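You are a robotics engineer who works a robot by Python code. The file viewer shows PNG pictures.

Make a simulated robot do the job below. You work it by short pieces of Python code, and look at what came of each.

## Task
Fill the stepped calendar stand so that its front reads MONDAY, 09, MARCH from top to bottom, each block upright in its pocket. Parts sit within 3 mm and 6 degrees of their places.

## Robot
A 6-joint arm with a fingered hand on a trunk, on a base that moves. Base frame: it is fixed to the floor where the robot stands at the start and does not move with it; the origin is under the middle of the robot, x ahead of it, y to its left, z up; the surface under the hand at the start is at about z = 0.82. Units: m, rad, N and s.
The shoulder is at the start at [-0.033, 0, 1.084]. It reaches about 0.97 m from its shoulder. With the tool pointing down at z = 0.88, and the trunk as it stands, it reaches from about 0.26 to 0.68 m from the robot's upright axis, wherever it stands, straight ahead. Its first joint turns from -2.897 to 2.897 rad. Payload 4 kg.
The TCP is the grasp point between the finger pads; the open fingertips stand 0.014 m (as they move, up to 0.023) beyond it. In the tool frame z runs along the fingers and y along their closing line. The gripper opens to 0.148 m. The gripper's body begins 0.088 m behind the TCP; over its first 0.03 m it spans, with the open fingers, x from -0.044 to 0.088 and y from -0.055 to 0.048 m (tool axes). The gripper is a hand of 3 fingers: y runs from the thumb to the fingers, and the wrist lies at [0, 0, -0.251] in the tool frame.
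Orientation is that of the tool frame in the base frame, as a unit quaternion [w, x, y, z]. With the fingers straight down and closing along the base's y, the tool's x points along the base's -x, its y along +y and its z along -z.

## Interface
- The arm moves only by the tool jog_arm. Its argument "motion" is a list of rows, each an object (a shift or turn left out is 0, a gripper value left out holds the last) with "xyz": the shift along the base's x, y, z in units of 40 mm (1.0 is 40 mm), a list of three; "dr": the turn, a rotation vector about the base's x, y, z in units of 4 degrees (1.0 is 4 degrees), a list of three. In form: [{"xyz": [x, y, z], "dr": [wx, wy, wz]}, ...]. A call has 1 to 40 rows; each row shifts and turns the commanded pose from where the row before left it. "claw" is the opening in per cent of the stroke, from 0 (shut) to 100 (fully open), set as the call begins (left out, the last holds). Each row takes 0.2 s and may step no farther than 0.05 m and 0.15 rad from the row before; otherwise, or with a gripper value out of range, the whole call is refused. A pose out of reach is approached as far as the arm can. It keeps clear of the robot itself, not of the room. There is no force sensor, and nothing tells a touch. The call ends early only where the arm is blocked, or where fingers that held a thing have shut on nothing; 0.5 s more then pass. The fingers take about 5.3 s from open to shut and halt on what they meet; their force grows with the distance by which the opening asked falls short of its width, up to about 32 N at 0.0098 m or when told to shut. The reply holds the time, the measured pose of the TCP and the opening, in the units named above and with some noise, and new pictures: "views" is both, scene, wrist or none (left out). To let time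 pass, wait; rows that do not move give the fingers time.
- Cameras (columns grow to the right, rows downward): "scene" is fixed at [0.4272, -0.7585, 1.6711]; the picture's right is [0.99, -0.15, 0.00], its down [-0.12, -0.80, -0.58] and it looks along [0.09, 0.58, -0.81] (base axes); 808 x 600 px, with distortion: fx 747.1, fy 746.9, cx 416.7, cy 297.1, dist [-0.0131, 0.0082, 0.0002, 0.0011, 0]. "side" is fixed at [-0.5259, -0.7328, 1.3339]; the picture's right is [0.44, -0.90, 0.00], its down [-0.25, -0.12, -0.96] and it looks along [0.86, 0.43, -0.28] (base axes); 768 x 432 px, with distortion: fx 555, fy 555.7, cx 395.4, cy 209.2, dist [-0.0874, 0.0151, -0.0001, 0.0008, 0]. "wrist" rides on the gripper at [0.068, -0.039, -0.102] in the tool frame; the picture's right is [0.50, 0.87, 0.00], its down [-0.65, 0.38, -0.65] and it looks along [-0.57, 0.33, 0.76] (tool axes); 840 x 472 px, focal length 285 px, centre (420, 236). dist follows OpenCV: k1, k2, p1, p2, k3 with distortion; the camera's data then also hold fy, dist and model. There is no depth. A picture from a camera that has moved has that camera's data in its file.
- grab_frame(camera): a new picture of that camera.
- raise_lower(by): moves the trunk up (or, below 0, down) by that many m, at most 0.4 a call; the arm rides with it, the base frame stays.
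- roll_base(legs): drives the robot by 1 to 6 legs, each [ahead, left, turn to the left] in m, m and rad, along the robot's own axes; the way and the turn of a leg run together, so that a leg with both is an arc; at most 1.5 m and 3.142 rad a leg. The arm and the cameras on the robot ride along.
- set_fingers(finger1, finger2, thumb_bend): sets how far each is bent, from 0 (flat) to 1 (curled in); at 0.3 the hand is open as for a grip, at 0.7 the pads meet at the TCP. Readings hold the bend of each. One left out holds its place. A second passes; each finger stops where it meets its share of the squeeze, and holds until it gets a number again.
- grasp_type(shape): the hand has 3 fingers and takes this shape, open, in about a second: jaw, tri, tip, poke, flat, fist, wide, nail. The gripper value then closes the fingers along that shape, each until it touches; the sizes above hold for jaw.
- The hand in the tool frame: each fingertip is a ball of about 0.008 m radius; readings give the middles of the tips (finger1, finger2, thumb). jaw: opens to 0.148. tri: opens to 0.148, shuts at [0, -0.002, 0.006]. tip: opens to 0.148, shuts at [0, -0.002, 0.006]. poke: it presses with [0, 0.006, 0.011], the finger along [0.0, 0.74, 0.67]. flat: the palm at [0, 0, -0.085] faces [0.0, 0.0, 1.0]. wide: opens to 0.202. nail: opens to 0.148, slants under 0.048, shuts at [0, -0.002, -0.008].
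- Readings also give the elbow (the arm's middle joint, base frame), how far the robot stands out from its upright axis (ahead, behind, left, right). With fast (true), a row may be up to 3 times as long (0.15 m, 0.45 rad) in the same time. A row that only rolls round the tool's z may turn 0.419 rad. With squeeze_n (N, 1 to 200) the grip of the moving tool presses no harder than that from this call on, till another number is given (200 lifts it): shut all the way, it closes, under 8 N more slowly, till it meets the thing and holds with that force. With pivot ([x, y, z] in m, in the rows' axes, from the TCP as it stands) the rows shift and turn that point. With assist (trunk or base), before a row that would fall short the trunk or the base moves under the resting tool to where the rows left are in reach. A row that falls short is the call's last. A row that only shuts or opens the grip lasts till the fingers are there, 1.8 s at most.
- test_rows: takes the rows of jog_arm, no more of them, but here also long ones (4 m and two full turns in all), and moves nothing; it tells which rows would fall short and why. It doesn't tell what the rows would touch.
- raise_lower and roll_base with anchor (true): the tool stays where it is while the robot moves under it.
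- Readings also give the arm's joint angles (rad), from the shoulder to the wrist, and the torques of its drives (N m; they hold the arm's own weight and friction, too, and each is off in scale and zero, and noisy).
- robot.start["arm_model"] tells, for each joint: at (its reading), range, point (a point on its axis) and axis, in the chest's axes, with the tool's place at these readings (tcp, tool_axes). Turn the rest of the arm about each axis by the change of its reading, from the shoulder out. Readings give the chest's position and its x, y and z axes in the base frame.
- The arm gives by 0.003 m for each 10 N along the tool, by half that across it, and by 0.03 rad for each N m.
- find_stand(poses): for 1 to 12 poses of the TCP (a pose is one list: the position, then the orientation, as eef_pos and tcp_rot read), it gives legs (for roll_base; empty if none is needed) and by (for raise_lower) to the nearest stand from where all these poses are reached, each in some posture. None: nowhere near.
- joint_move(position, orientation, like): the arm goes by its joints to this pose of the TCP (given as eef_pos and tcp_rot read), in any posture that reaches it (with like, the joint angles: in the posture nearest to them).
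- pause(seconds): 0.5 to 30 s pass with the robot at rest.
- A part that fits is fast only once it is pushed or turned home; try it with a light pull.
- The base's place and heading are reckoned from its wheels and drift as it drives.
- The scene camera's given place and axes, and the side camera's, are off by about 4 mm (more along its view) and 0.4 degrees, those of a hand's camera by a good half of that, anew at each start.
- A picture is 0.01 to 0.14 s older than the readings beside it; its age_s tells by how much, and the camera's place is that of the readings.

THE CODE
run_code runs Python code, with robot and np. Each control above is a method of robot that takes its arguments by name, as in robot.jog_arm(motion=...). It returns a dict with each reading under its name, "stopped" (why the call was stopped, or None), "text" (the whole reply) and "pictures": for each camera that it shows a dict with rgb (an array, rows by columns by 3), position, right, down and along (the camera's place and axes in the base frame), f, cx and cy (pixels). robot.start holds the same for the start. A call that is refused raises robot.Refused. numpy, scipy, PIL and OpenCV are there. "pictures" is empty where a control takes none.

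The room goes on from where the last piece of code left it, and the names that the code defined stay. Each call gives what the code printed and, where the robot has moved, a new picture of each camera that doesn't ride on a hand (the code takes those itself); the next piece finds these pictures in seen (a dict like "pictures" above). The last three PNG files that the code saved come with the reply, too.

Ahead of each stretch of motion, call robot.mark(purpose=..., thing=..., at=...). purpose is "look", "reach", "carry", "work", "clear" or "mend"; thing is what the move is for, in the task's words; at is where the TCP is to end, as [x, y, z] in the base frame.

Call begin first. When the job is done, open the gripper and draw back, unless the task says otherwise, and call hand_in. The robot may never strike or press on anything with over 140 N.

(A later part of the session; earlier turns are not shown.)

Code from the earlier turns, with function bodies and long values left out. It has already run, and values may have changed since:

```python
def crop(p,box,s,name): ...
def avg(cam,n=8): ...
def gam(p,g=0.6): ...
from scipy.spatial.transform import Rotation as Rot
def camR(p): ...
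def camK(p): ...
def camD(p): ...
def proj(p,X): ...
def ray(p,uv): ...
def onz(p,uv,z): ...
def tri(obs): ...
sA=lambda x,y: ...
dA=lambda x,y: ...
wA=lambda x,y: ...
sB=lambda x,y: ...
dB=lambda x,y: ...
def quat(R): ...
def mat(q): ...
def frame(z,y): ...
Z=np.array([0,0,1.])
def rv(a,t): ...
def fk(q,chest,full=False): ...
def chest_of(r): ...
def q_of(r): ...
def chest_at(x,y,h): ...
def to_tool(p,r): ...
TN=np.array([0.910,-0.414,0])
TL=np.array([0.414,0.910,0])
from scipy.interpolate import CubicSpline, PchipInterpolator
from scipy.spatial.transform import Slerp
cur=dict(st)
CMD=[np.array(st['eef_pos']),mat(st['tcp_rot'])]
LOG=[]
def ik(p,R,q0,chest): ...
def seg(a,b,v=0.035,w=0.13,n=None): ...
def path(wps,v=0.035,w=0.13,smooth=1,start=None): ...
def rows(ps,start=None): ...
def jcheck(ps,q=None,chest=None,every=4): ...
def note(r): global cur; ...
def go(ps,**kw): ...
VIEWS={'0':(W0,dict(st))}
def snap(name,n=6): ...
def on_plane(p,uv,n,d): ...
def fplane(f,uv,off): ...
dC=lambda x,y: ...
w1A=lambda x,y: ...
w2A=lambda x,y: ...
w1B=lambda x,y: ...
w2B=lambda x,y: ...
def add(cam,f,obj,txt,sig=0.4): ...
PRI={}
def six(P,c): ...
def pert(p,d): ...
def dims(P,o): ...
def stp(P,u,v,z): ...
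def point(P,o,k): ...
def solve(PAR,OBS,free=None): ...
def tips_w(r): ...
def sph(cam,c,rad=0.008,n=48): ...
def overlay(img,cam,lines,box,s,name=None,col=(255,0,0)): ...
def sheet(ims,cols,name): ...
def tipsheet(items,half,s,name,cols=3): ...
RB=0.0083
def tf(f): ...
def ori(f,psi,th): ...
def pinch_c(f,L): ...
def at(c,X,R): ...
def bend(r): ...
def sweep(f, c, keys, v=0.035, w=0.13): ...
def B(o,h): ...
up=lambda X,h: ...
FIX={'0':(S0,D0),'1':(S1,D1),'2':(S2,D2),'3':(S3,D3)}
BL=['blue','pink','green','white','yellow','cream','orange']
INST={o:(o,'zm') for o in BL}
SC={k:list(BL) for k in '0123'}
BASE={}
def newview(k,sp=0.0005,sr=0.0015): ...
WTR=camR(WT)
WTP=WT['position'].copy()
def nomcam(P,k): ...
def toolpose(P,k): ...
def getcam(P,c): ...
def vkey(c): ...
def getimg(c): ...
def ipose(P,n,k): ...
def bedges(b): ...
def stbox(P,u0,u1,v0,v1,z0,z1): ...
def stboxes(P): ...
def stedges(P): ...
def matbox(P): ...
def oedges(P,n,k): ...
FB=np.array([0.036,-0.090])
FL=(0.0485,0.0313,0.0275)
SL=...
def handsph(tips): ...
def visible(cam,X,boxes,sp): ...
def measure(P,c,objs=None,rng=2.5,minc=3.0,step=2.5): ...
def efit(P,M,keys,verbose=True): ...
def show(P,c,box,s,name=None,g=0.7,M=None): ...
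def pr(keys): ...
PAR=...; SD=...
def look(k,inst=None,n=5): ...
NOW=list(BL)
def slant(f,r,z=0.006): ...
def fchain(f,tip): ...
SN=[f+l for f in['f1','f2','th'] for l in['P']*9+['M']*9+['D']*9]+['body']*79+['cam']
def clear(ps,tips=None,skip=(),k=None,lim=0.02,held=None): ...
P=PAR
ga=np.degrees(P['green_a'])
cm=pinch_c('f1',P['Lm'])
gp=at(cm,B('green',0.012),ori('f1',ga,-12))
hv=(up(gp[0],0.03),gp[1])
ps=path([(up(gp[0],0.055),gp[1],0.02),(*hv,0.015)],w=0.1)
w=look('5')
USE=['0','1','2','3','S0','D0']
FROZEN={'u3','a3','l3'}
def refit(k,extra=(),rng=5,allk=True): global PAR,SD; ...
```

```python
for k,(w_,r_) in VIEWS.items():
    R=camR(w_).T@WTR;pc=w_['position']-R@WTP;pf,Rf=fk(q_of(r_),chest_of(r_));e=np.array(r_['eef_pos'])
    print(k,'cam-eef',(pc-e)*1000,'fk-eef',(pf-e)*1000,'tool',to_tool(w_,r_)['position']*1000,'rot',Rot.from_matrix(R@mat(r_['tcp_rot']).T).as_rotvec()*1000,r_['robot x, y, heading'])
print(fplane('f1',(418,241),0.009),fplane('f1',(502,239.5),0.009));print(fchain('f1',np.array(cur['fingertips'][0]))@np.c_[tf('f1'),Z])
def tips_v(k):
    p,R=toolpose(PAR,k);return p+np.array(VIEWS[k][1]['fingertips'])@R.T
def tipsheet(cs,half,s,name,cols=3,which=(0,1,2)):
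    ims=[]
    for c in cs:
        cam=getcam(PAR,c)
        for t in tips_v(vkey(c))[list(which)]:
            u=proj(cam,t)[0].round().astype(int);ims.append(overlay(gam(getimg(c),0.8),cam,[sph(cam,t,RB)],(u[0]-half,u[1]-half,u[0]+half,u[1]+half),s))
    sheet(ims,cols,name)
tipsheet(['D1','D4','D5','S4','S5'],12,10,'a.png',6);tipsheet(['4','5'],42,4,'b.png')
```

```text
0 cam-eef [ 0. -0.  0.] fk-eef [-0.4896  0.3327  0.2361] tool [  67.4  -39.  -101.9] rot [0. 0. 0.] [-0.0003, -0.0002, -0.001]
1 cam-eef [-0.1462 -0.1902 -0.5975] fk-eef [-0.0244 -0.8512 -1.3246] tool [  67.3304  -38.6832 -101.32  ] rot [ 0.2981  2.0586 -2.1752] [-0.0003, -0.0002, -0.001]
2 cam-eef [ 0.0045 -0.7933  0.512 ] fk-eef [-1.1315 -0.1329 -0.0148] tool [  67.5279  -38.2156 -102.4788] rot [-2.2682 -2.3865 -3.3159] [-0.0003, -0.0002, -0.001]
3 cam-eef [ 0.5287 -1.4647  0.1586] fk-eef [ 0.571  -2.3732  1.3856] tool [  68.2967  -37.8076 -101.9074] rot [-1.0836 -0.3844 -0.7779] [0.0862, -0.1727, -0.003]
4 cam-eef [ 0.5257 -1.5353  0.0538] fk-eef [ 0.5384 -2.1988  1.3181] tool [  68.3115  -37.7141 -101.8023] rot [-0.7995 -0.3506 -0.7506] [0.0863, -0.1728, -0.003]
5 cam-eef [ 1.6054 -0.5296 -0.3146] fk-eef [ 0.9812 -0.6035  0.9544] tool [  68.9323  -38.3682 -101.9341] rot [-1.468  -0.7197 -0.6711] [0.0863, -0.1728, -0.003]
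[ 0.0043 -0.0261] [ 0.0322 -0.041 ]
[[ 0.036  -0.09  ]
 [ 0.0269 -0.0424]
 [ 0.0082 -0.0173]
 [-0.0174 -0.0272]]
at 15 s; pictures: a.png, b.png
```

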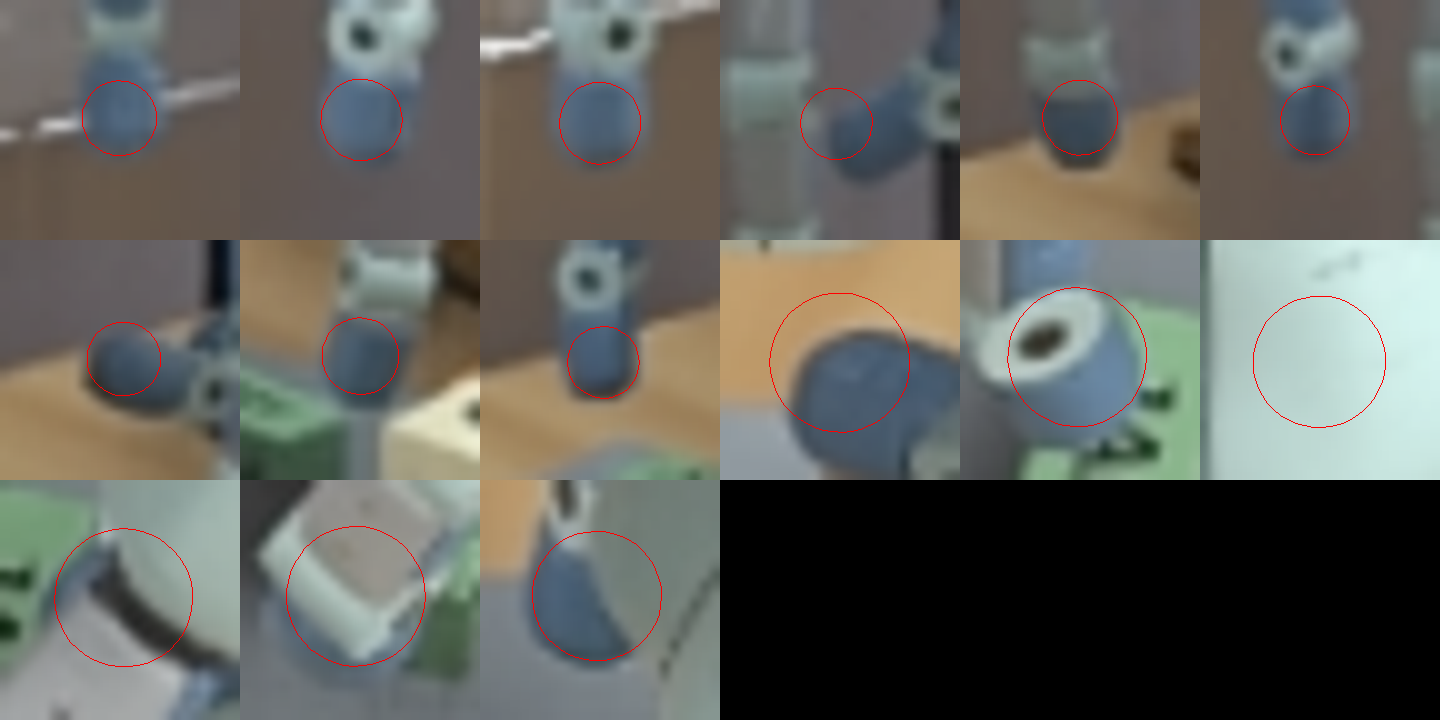

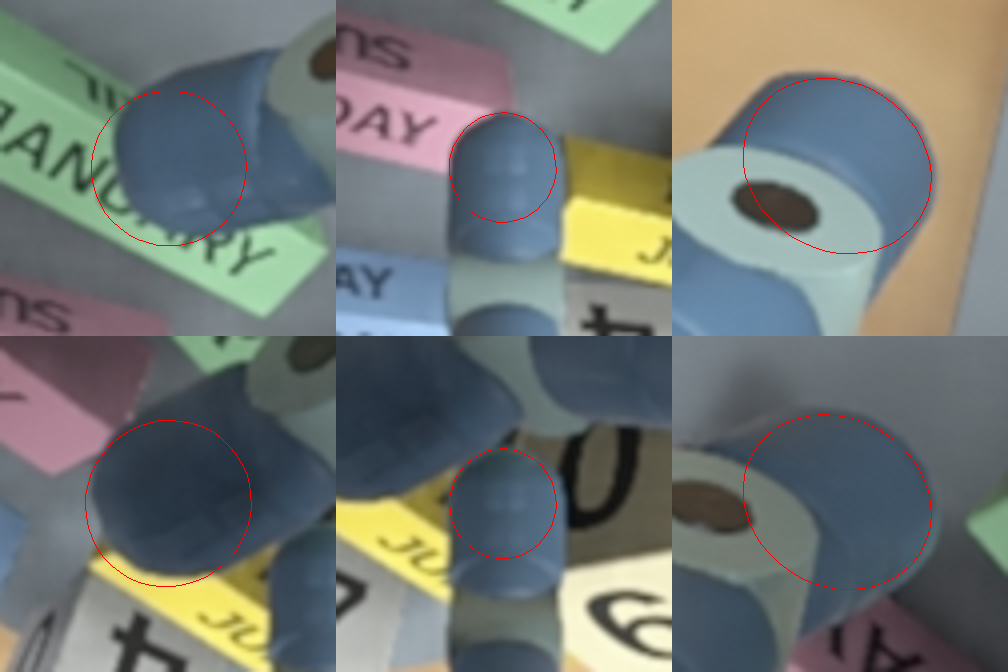

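```python
WTP=np.array([0.0677,-0.0391,-0.1019]);_a=np.arctan2(0.6543,0.7563);_e=-tf('f2')
WTR=np.array([[0.5,0.8660254,0],-_e*np.cos(_a)-Z*np.sin(_a),-_e*np.sin(_a)+Z*np.cos(_a)]);print(WTR)
def sync(k): CMD[0],CMD[1]=toolpose(PAR,k)
sync('5');P=PAR
ga=np.degrees(P['green_a']);gx=np.array([np.cos(P['green_a']),np.sin(P['green_a']),0])
gp=at(cm,B('green',0.012)+gx*0.001,ori('f1',ga,-15))
ps=path([(*gp,0.009)]);clear(ps)
go(ps)
w=look('6');refit('6');pr(['zm','green_x','green_y','green_a'])
c,R,h=ipose(PAR,'green','6');print('tips in bar frame',(tips_v('6')-c)@R*1000)
show(PAR,'6',(220,60,560,340),4,'a.png')
```

```text
[[ 0.5     0.866   0.    ]
 [-0.6549  0.3781 -0.6543]
 [-0.5666  0.3271  0.7563]]
clear mm: {'green': (np.float64(4.2), 'thD', 5), 'cream': (np.float64(12.9), 'f2M', 4), 'mat': (np.float64(4.7), 'f2D', 5), 'table': (np.float64(11.3), 'f2D', 5)}
t 16.3 stop None pos [0.5769, -0.2981, 0.8367] dp [-0.0023  0.0008  0.0003] dr [ 0.19 -0.24 -0.25] w 0.0521 bend [0.9, 0.39, 0.36] 
  tips [[-0.0147, -0.0094, -0.0272], [-0.0567, 0.0323, 0.0056], [0.0002, -0.0662, 0.0057]] q [0.265, 0.756, 0.0, 1.389, 0.098, 1.094, 1.147] chest [0.0256, -0.1701, 1.0893]
0:351/0.28 1:950/0.25 2:803/0.27 3:802/0.25 S0:459/0.17 D0:262/0.31 5:614/0.24 6:479/0.21 
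zm 0.8274(14); green_x 0.5502(5); green_y -0.2859(5); green_a -0.4186(24)
tips in bar frame [[ 20.8431   0.9038  28.5444]
 [ -2.8777 -55.9352   0.5197]
 [ -2.3358  57.8157   1.0774]]
at 16 s; pictures: scene, side, a.png
```

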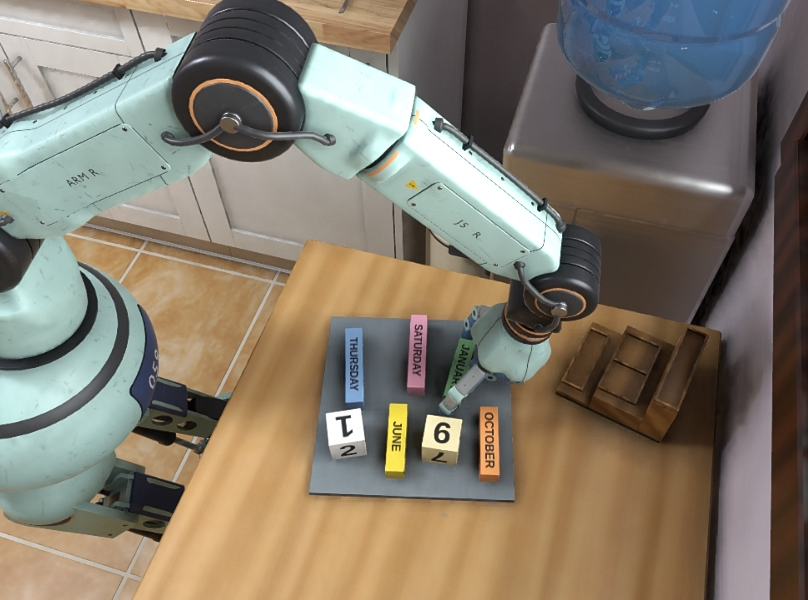

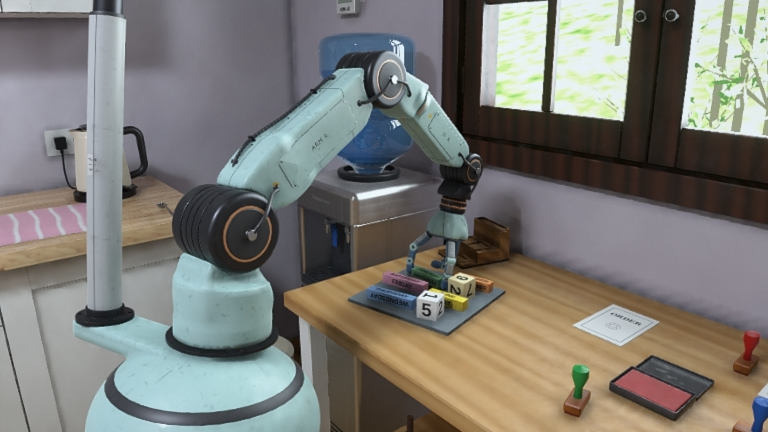

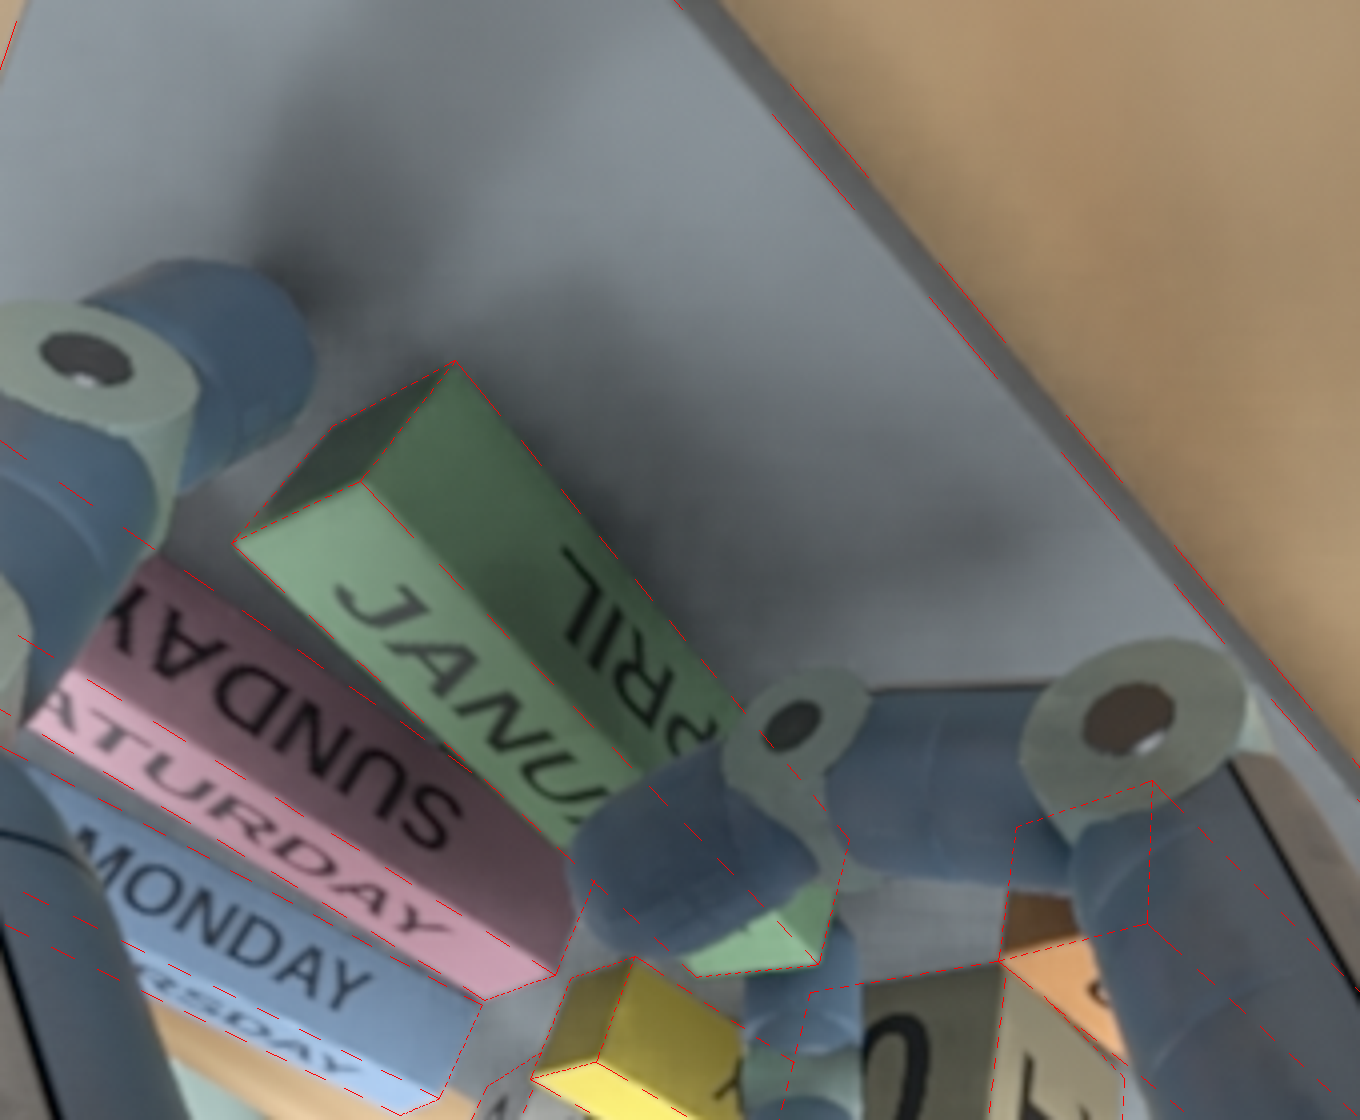

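```python
r=robot.set_fingers(finger2=0.45,thumb_bend=0.45);note(r)
def hold(old,new,kprev):
    # new instance of the block, fixed in the tool frame
    c,R,h=ipose(PAR,old,kprev);p,Rt=toolpose(PAR,kprev);INST[new]=(INST[old][0],'tool');BASE[new]=(Rt.T@(c-p),Rt.T@R)
    for i in range(6):PAR[f'c{new}{i}']=0.;PRI[f'c{new}{i}']=0.003 if i<3 else 0.1
    NOW[NOW.index(old)]=new
def fitobj(n,cs,rngs=(5,2.5)):
    global PAR,SD
    keys=[f'c{n}{i}' for i in range(6)] if INST[n][1] in('tool','free') else [n+'_x',n+'_y',n+'_a']
    for g in rngs:PAR,SD=efit(PAR,sum([measure(PAR,c,[n],rng=g) for c in cs],[]),keys,g==rngs[-1])
    pr(keys)
def tipsin(n,k):
    c,R,h=ipose(PAR,n,k);print('tips in',n,((tips_v(k)-c)@R*1000).round(1).tolist())
hold('green','g7','6');w=look('7');fitobj('g7',['7']);tipsin('g7','7')
show(PAR,'7',(160,60,560,340),3.5,'a.png')
```

```text
t 17.6 stop None pos [0.5768, -0.2982, 0.8367] dp [-0.0024  0.0007  0.0003] dr [ 0.19 -0.24 -0.25] w 0.0477 bend [0.9, 0.43, 0.34] 
  tips [[-0.0147, -0.0094, -0.0272], [-0.0498, 0.0284, 0.0061], [-0.0004, -0.0595, 0.0064]] q [0.265, 0.756, 0.0, 1.391, 0.098, 1.094, 1.147] chest [0.0256, -0.1701, 1.0893]
7:69/0.08 
cg70 0.0004(3); cg71 -0.0006(1); cg72 -0.0011(3); cg73 -0.0194(55); cg74 0.0319(57); cg75 -0.0151(37)
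tips in g7 [[21.5, -0.1, 26.7], [-0.2, -49.9, -1.9], [0.5, 50.9, -1.5]]
at 18 s; pictures: scene, side, a.png
```

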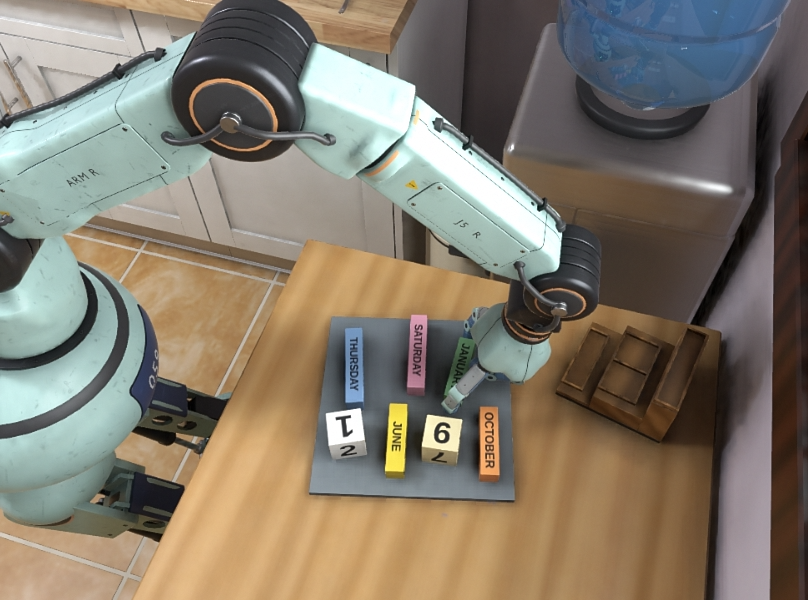

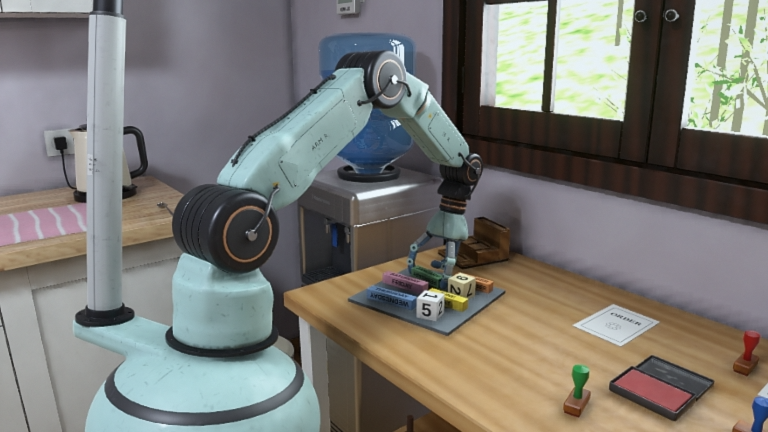

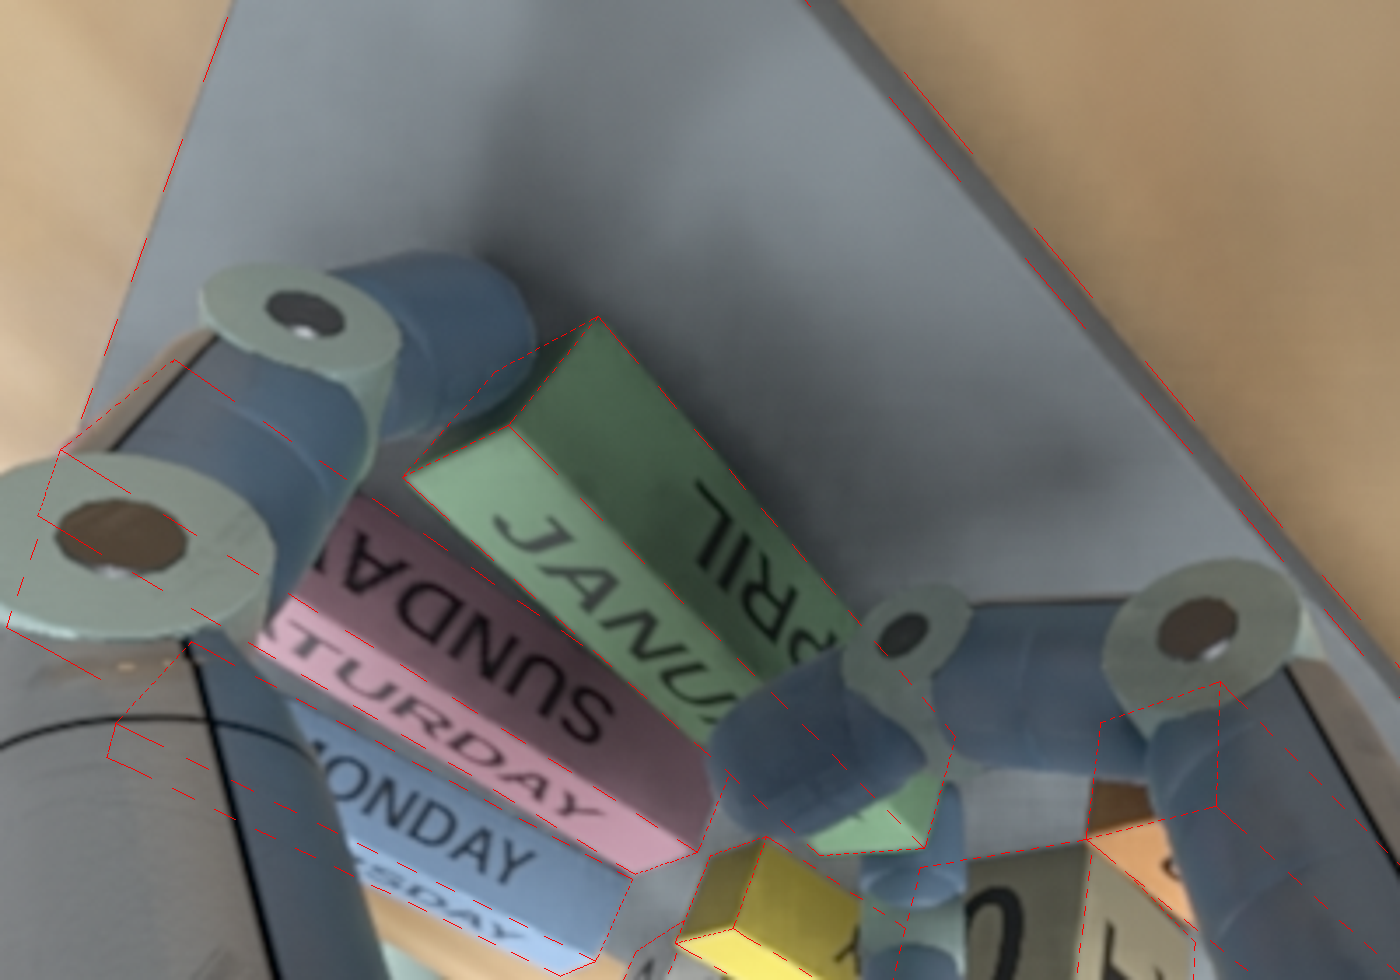

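```python
XR=np.array([0.575,-0.535,PAR['h0']+0.011]);PSR=22
robot.mark(purpose='carry',thing='MARCH block (green bar), to roll it upright on the table',at=[float(x) for x in at(cm,XR,ori('f1',PSR,75))[0]])
sync('7')
go(path([(up(CMD[0],0.03),CMD[1],0.01)]))
hold('g7','g8','7');w=look('8');fitobj('g8',['8']);tipsin('g8','8')
show(PAR,'8',(160,60,560,340),3,'a.png')
```

```text
t 19.1 stop None pos [0.5788, -0.2986, 0.8666] dp [ 0.0008 -0.0006  0.0005] dr [-0.15  0.02  0.12] w 0.0484 bend [0.9, 0.44, 0.34] 
  tips [[-0.0147, -0.0094, -0.0272], [-0.0481, 0.0274, 0.0063], [0.0, -0.0605, 0.0058]] q [0.267, 0.709, 0.0, 1.386, 0.094, 1.147, 1.152] chest [0.0257, -0.1701, 1.0893]
8:69/0.16 
cg80 0.0002(10); cg81 -0.0003(11); cg82 0.0005(6); cg83 -0.0004(212); cg84 0.0279(122); cg85 -0.0168(167)
tips in g8 [[22.3, -0.2, 26.7], [0.1, -48.5, -1.0], [1.3, 51.7, -1.4]]
at 19 s; pictures: scene, side, a.png
```

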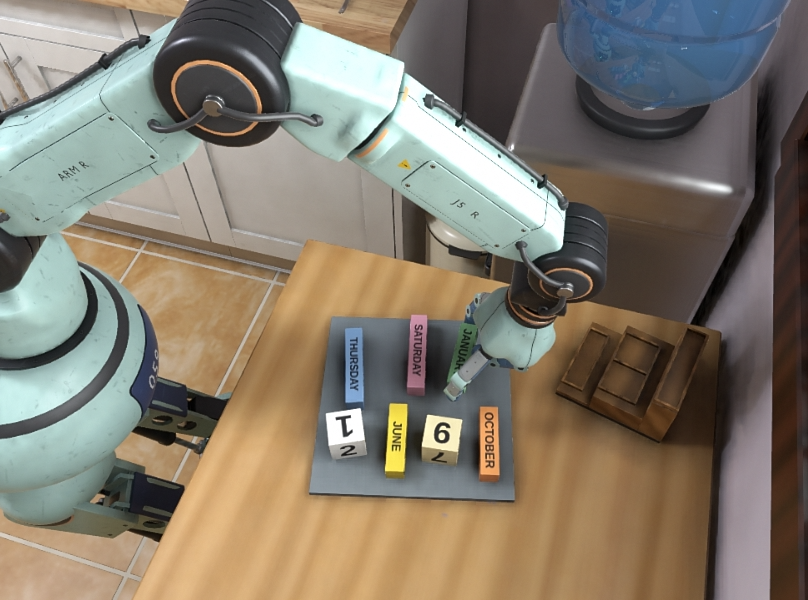

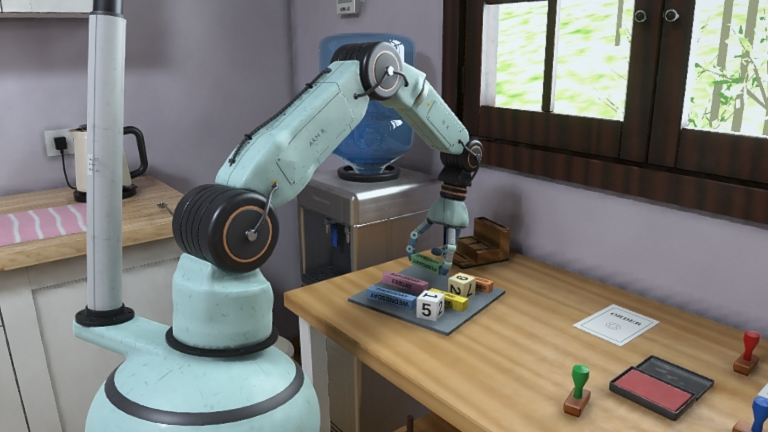

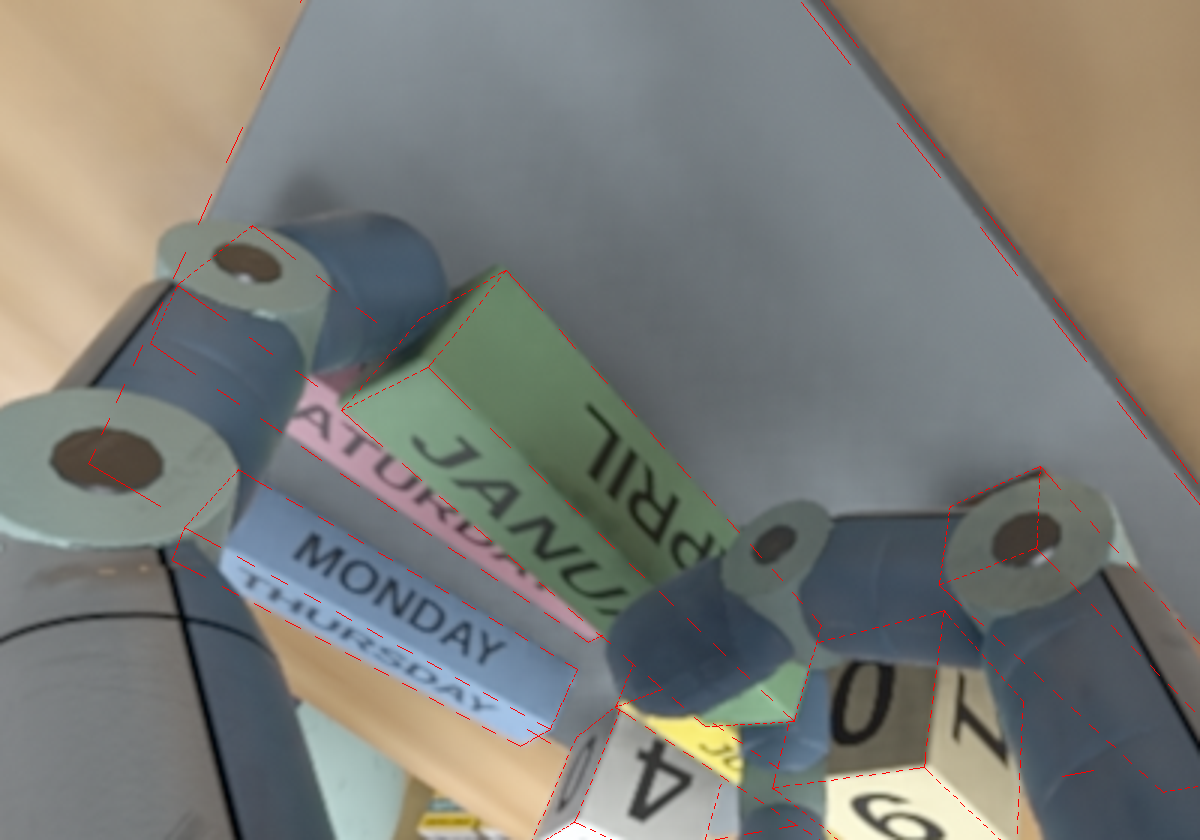

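```python
def spline(f,c,keys,v=0.035,w=0.13,jmax=0.22,ease=True):
    # smooth path through keys (pinch point, psi, theta), blended in from the present pose, timed by tool and joint speed
    K=np.array([[*k[0],k[1],k[2]] for k in keys],float);d=np.r_[0,np.cumsum(np.sqrt(np.maximum(np.linalg.norm(np.diff(K[:,:3],axis=0),axis=1)/v,np.radians(np.linalg.norm(np.diff(K[:,3:],axis=0),axis=1))/w)))]
    Y=PchipInterpolator(d,K)(np.linspace(0,d[-1],121));return retime([at(c,y[:3],ori(f,y[3],y[4])) for y in Y],v,w,jmax,ease)
def retime(D,v=0.035,w=0.13,jmax=0.22,ease=True,endpose=None):
    n=len(D);dp=CMD[0]-D[0][0];dr=Rot.from_matrix(CMD[1]@D[0][1].T).as_rotvec()
    D=[(p+dp*(1-i/(n-1)),Rot.from_rotvec(dr*(1-i/(n-1))).as_matrix()@R) for i,(p,R) in enumerate(D)]
    q=q_of(cur);chs=chest_of(cur);Q=[]
    for p,R in D:q,e=ik(p,R,q,chs);Q.append(q)
    cost=[max(np.linalg.norm(D[i+1][0]-D[i][0])/v,Rot.from_matrix(D[i+1][1]@D[i][1].T).magnitude()/w,np.abs(Q[i+1]-Q[i]).max()/jmax)+1e-6 for i in range(n-1)]
    T=np.r_[0,np.cumsum(cost)];m=int(np.ceil(T[-1]+(1.6 if ease else 0)));st_=np.ones(m)
    if ease and m>=4:st_[[0,-1]]=0.4;st_[[1,-2]]=0.8
    t=np.minimum(np.cumsum(st_)/st_.sum()*T[-1],T[-1]);sl=Slerp(T,Rot.from_matrix([x[1] for x in D]));Pp=np.array([x[0] for x in D])
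    return [(np.array([np.interp(x,T,Pp[:,j]) for j in range(3)]),sl(x).as_matrix()) for x in t]
def heldpts(n,k):
    b=ipose(PAR,n,k);p,R=toolpose(PAR,k);E=bedges(b);X=np.vstack([a+np.outer(np.linspace(0,1,21),c-a) for a,c in E]);return (X-p)@R
def pinch_now(c): return CMD[0]+CMD[1]@c
sync('8');X0=pinch_now(cm)
ps=spline('f1',cm,[(X0,ga,-15),(X0+[0.008,-0.02,0.04],-15,-12),([0.572,-0.43,0.91],15,20),([0.575,-0.525,0.885],PSR,65),(up(XR,0.02),PSR,75)])
Q=jcheck(ps);clear(ps,held=heldpts('g8','8'),lim=0.04);print(Q[::3].round(2));print(robot.test_rows(motion=rows(ps))['text'])
print(fk(Q[-1],chest_of(cur),True)[2])
```

```text
n 19 err 0.0000 margins [1.9  1.09 0.83 1.16 0.66 1.43] maxstep [0.06 0.09 0.06 0.17 0.12 0.21] end [ 0.96  0.97  1.58  1.71  1.35 -1.57]
clear mm: {'pink': (np.float64(38.7), 'held', 0), 'cream': (np.float64(24.9), 'f2D', 0), 'orange': (np.float64(28.3), 'held', 0), 'table': (np.float64(18.4), 'held', 18), 'mat': (np.float64(33.6), 'thD', 18)}
[[ 0.27  0.7   1.37  0.09  1.17  1.13]
 [ 0.31  0.6   1.43  0.04  1.05  0.83]
 [ 0.44  0.51  1.59  0.23  0.77  0.32]
 [ 0.59  0.49  1.69  0.67  0.66 -0.31]
 [ 0.75  0.55  1.73  1.19  0.76 -0.93]
 [ 0.91  0.74  1.68  1.54  1.09 -1.37]
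 [ 0.96  0.97  1.58  1.71  1.35 -1.57]]
every row is in reach
fingertips at the last pose, as now bent (base frame): [[0.546, -0.544, 0.873], [0.591, -0.578, 0.855], [0.553, -0.485, 0.852]]
[[ 0.028  -0.1701  0.9191]
 [ 0.0553 -0.1701  1.0844]
 [ 0.2705 -0.4417  1.2312]
 [ 0.3111 -0.5181  1.1524]
 [ 0.3523 -0.625   0.9472]
 [ 0.4151 -0.5997  0.9291]]
at 19 s; pictures: scene, side
```

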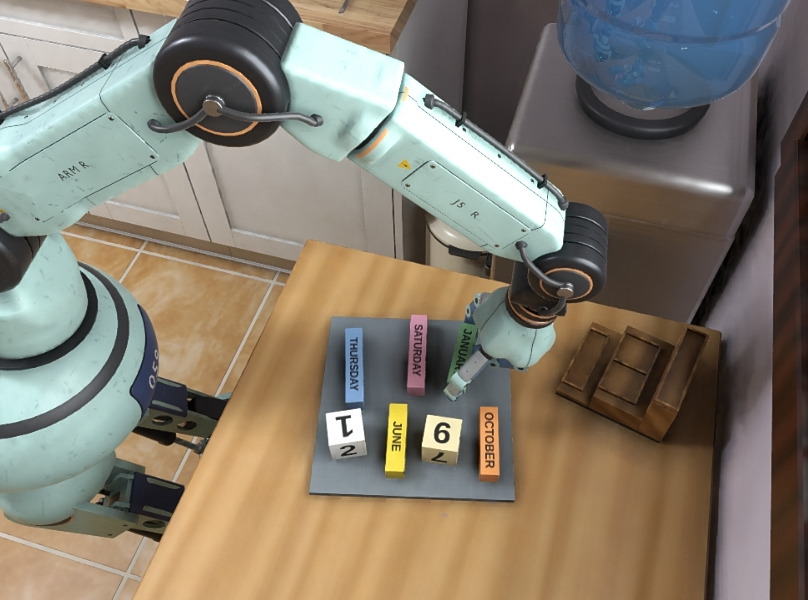

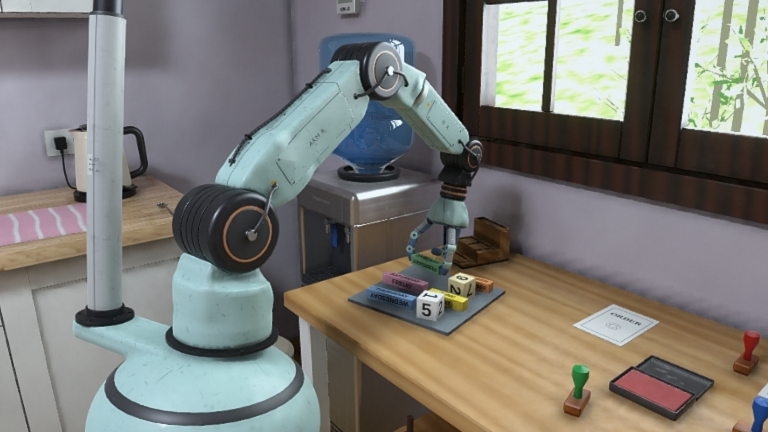

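```python
go(ps)
hold('g8','g9','8');w=look('9')
def visible(cam,X,boxes,sp,mg=0.0015):
    o=cam['position'];D=X-o;L=np.linalg.norm(D,axis=1);D=D/L[:,None];ok=np.ones(len(X),bool)
    for c,R,h in boxes:
        oo=(o-c)@R;dd=D@R;dd[np.abs(dd)<1e-9]=1e-9;hh=np.maximum(h-1e-4,1e-5);t1=(-hh-oo)/dd;t2=(hh-oo)/dd;a=np.minimum(t1,t2).max(1);b=np.maximum(t1,t2).min(1);ok&=~((a<b)&(a<L-3e-4)&(b>0))
    if sp is not None:
        C=sp[:,:3]-o;t=D@C.T;d2=(C*C).sum(1)-t*t;ok&=~((d2<(sp[:,3]+mg)**2)&(t<L[:,None])&(t>0)).any(1)
    return ok
fitobj('g9',['9']);tipsin('g9','9')
show(PAR,'9',(0,0,840,472),2,'a.png');show(PAR,'S9',(380,480,560,600),6,'b.png');show(PAR,'D9',(510,240,660,330),7,'c.png')
```

```text
t 23.3 stop None pos [0.574, -0.5336, 0.8824] dp [-0.0028  0.0007  0.    ] dr [-0.3  -0.08 -0.08] w 0.047 bend [0.9, 0.45, 0.33] 
  tips [[-0.0147, -0.0094, -0.0272], [-0.047, 0.0271, 0.0055], [0.0004, -0.0592, 0.0073]] q [0.967, 0.967, 0.0, 1.593, 1.707, 1.349, -1.581] chest [0.0256, -0.1701, 1.0893]
9:36/1.21 
cg90 0.0009(5); cg91 -0.0004(1); cg92 -0.0013(5); cg93 -0.0215(86); cg94 -0.0197(106); cg95 -0.0125(70)
tips in g9 [[21.0, -2.0, 25.8], [-0.8, -48.5, -2.7], [1.7, 50.0, -3.0]]
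at 23 s; pictures: scene, side, a.png, b.png, c.png
```

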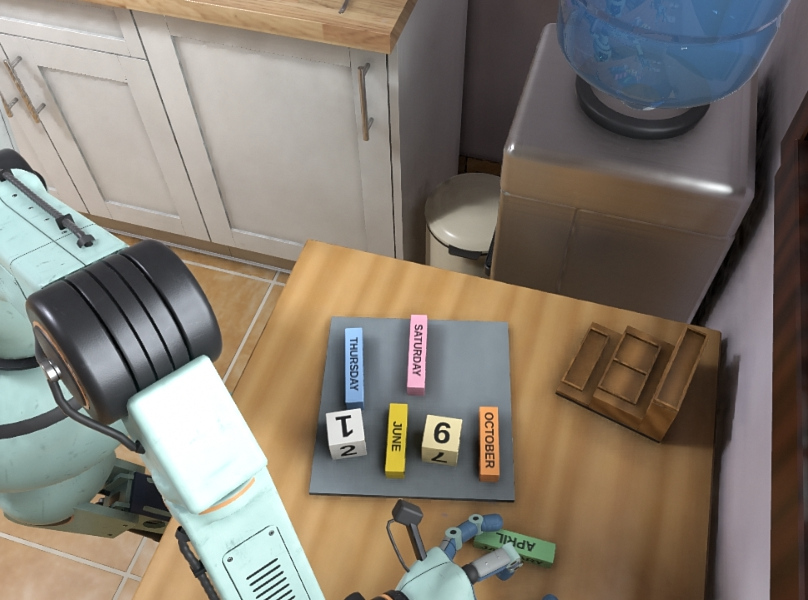

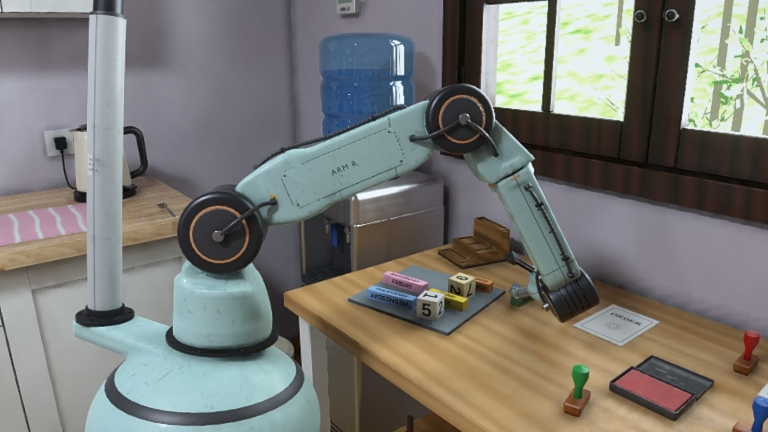

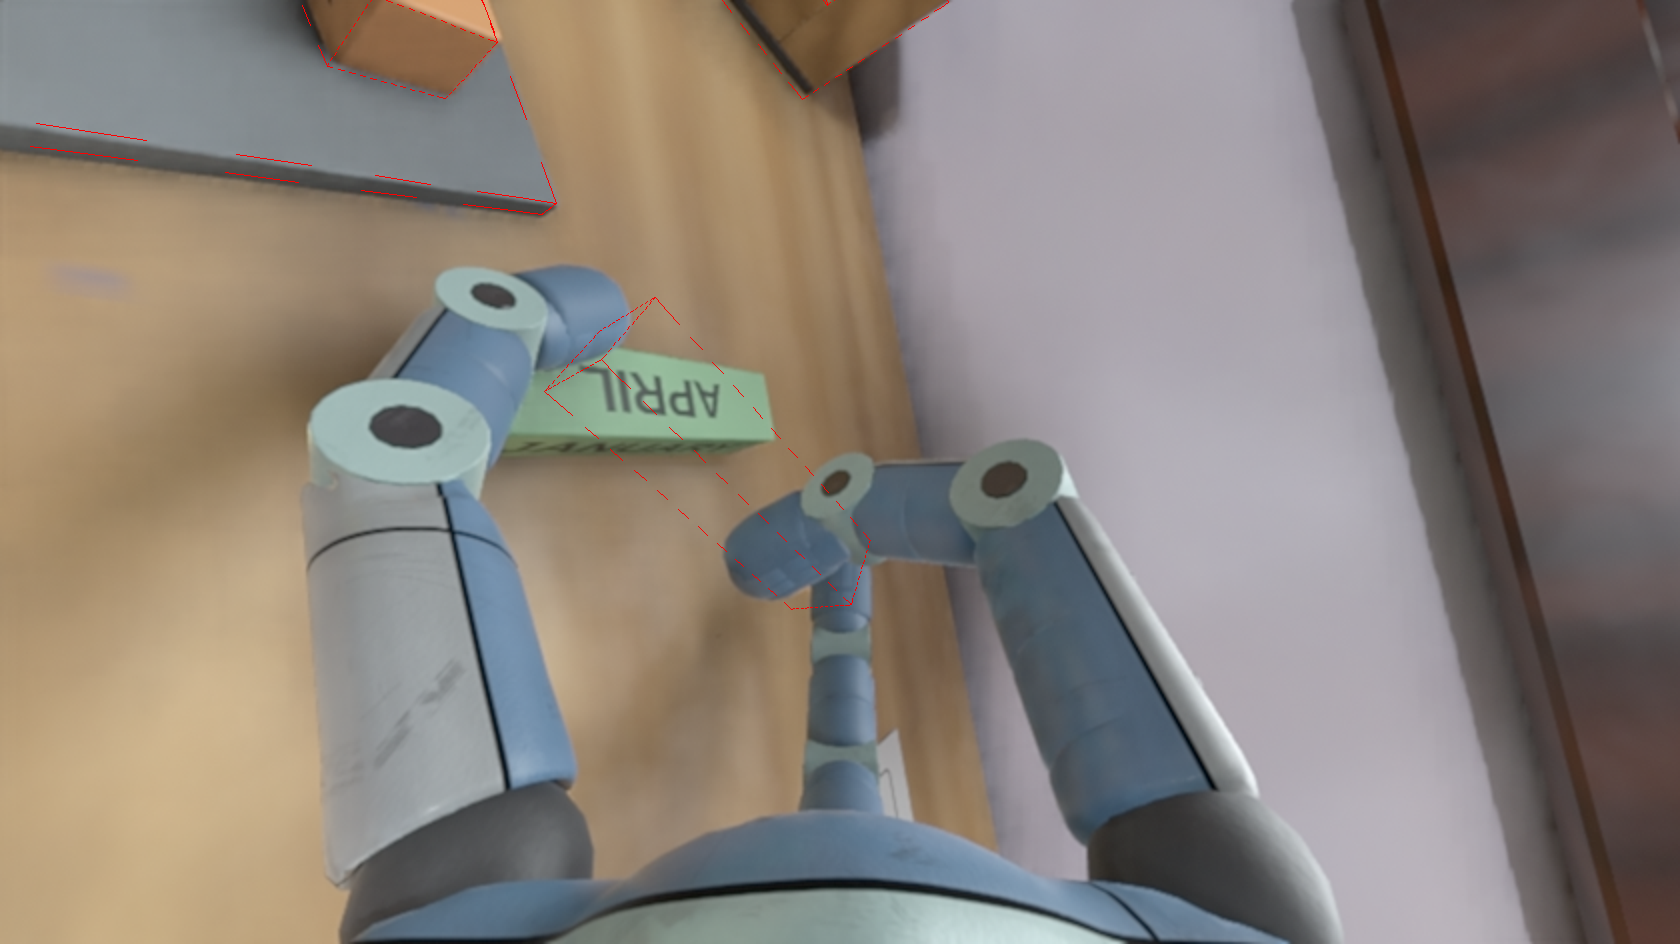

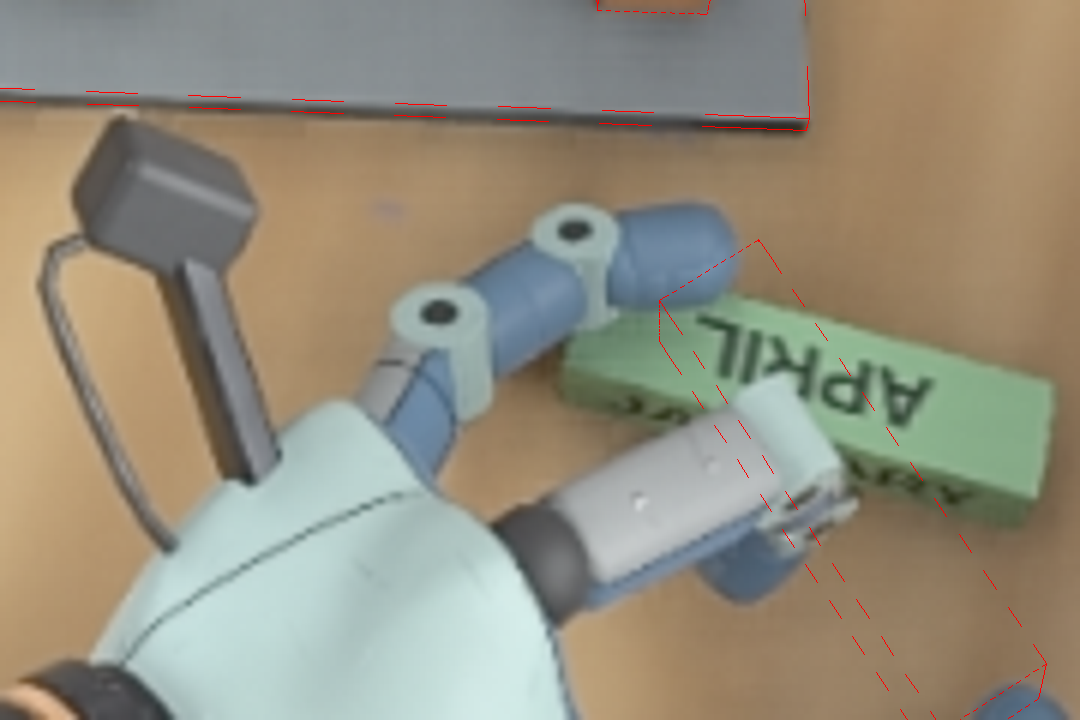

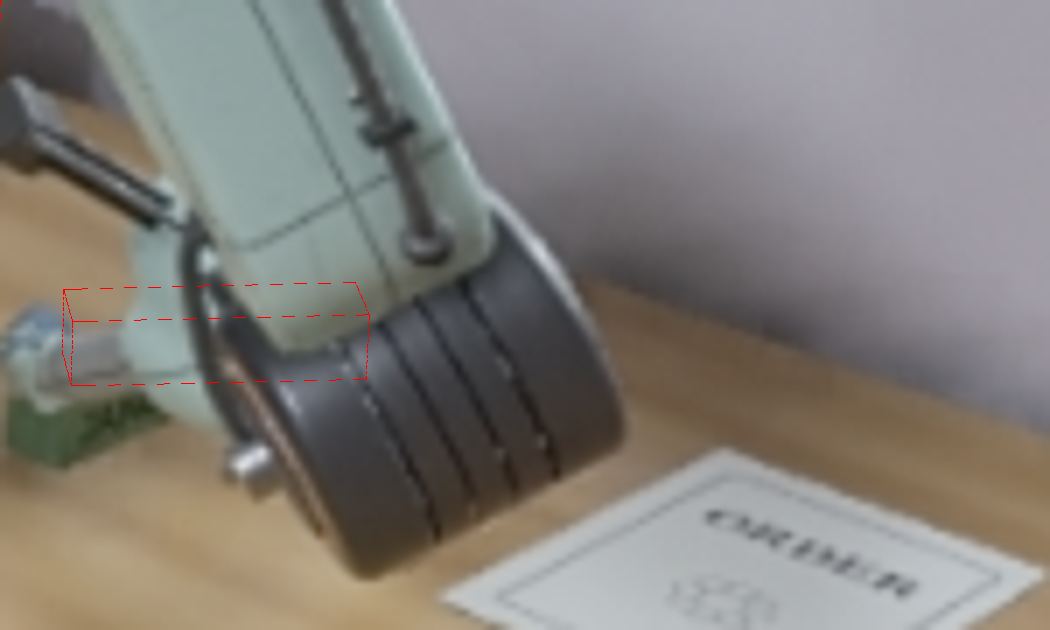

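```python
r=robot.test_rows(motion=[{'xyz':[0,0,0]}]);print(r)
def lay(old,new,x,y,a,sup='h0'):
    INST[new]=(INST[old][0],sup);PAR[new+'_x'],PAR[new+'_y'],PAR[new+'_a']=x,y,a;NOW[NOW.index(old)]=new
cS=getcam(PAR,'S9');zt=PAR['h0']+PAR['bw']
a=onz(cS,(380+1055/6,480+382/6),zt);b=onz(cS,(380+1035/6,480+497/6),zt);c=onz(cS,(380+563/6,480+368/6),zt);print(a,b,c,np.linalg.norm(b-c))
m=(a+c)/2;d=c-b
lay('g9','gT',m[0],m[1],np.arctan2(d[1],d[0])-np.pi/2);SC['9']=list(NOW)
fitobj('gT',['9','S9']);refit('9',['S9'])
pr(['zm','h0','gT_x','gT_y','gT_a','Lm','bw']+[f'cH{i}' for i in range(6)]+[f'c9{i}' for i in range(6)])
tipsheet(['6','7','8','9'],50,4,'a.png',4,which=(1,2))
tipsheet(['S7','S8','S9'],20,10,'b.png',4,which=(1,2))
for l in LOG[-6:]:print(l['clock'],l['joint torques'])
```

```text
{'stopped': None, 'text': 'every row is in reach\nfingertips at the last pose, as now bent (base frame): [[0.546, -0.544, 0.873], [0.591, -0.577, 0.855], [0.554, -0.486, 0.853]]', 'every row is in reach': '', 'fingertips at the last pose, as now bent (base frame)': [[0.546, -0.544, 0.873], [0.591, -0.577, 0.855], [0.554, -0.486, 0.853]], 'pictures': {}}
[ 0.6146 -0.5183  0.8423] [ 0.6057 -0.5379  0.8423] [ 0.526  -0.5021  0.8423] 0.08736908841531242
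9:93/0.21 S9:54/0.22 
gT_x 0.5702(1); gT_y -0.5099(0); gT_a 1.1381(18)
0:361/0.28 1:967/0.26 2:833/0.28 3:832/0.26 S0:460/0.15 D0:258/0.33 5:692/0.27 6:579/0.28 9:199/0.33 S9:485/0.14 
zm 0.8271(5); h0 0.8208(5); gT_x 0.5699(4); gT_y -0.5098(5); gT_a 1.1374(24); Lm 0.0877(1); bw 0.0214(0); cH0 0.0006(4); cH1 -0.0021(4); cH2 -0.0030(5); cH3 -0.0032(6); cH4 -0.0042(10); cH5 0.0031(12); c90 -0.0000(4); c91 -0.0000(4); c92 0.0001(4); c93 -0.0018(11); c94 -0.0020(12); c95 -0.0034(11)
12.4 [0.45, -18.41, 0.35, -6.84, 0.03, -0.26, 0.02]
14.7 [0.51, -21.64, 0.1, -6.03, 0.09, 0.08, 0.03]
16.3 [0.54, -22.18, 0.64, -6.43, 0.07, 0.14, 0.04]
17.6 [0.71, -22.0, 0.33, -6.37, 0.1, 0.29, 0.04]
19.1 [0.59, -22.08, 0.34, -6.34, 0.14, 0.16, -0.02]
23.3 [2.63, -22.44, 0.25, -4.71, 0.6, 0.78, 0.01]
at 23 s; pictures: scene, side, a.png, b.png
```

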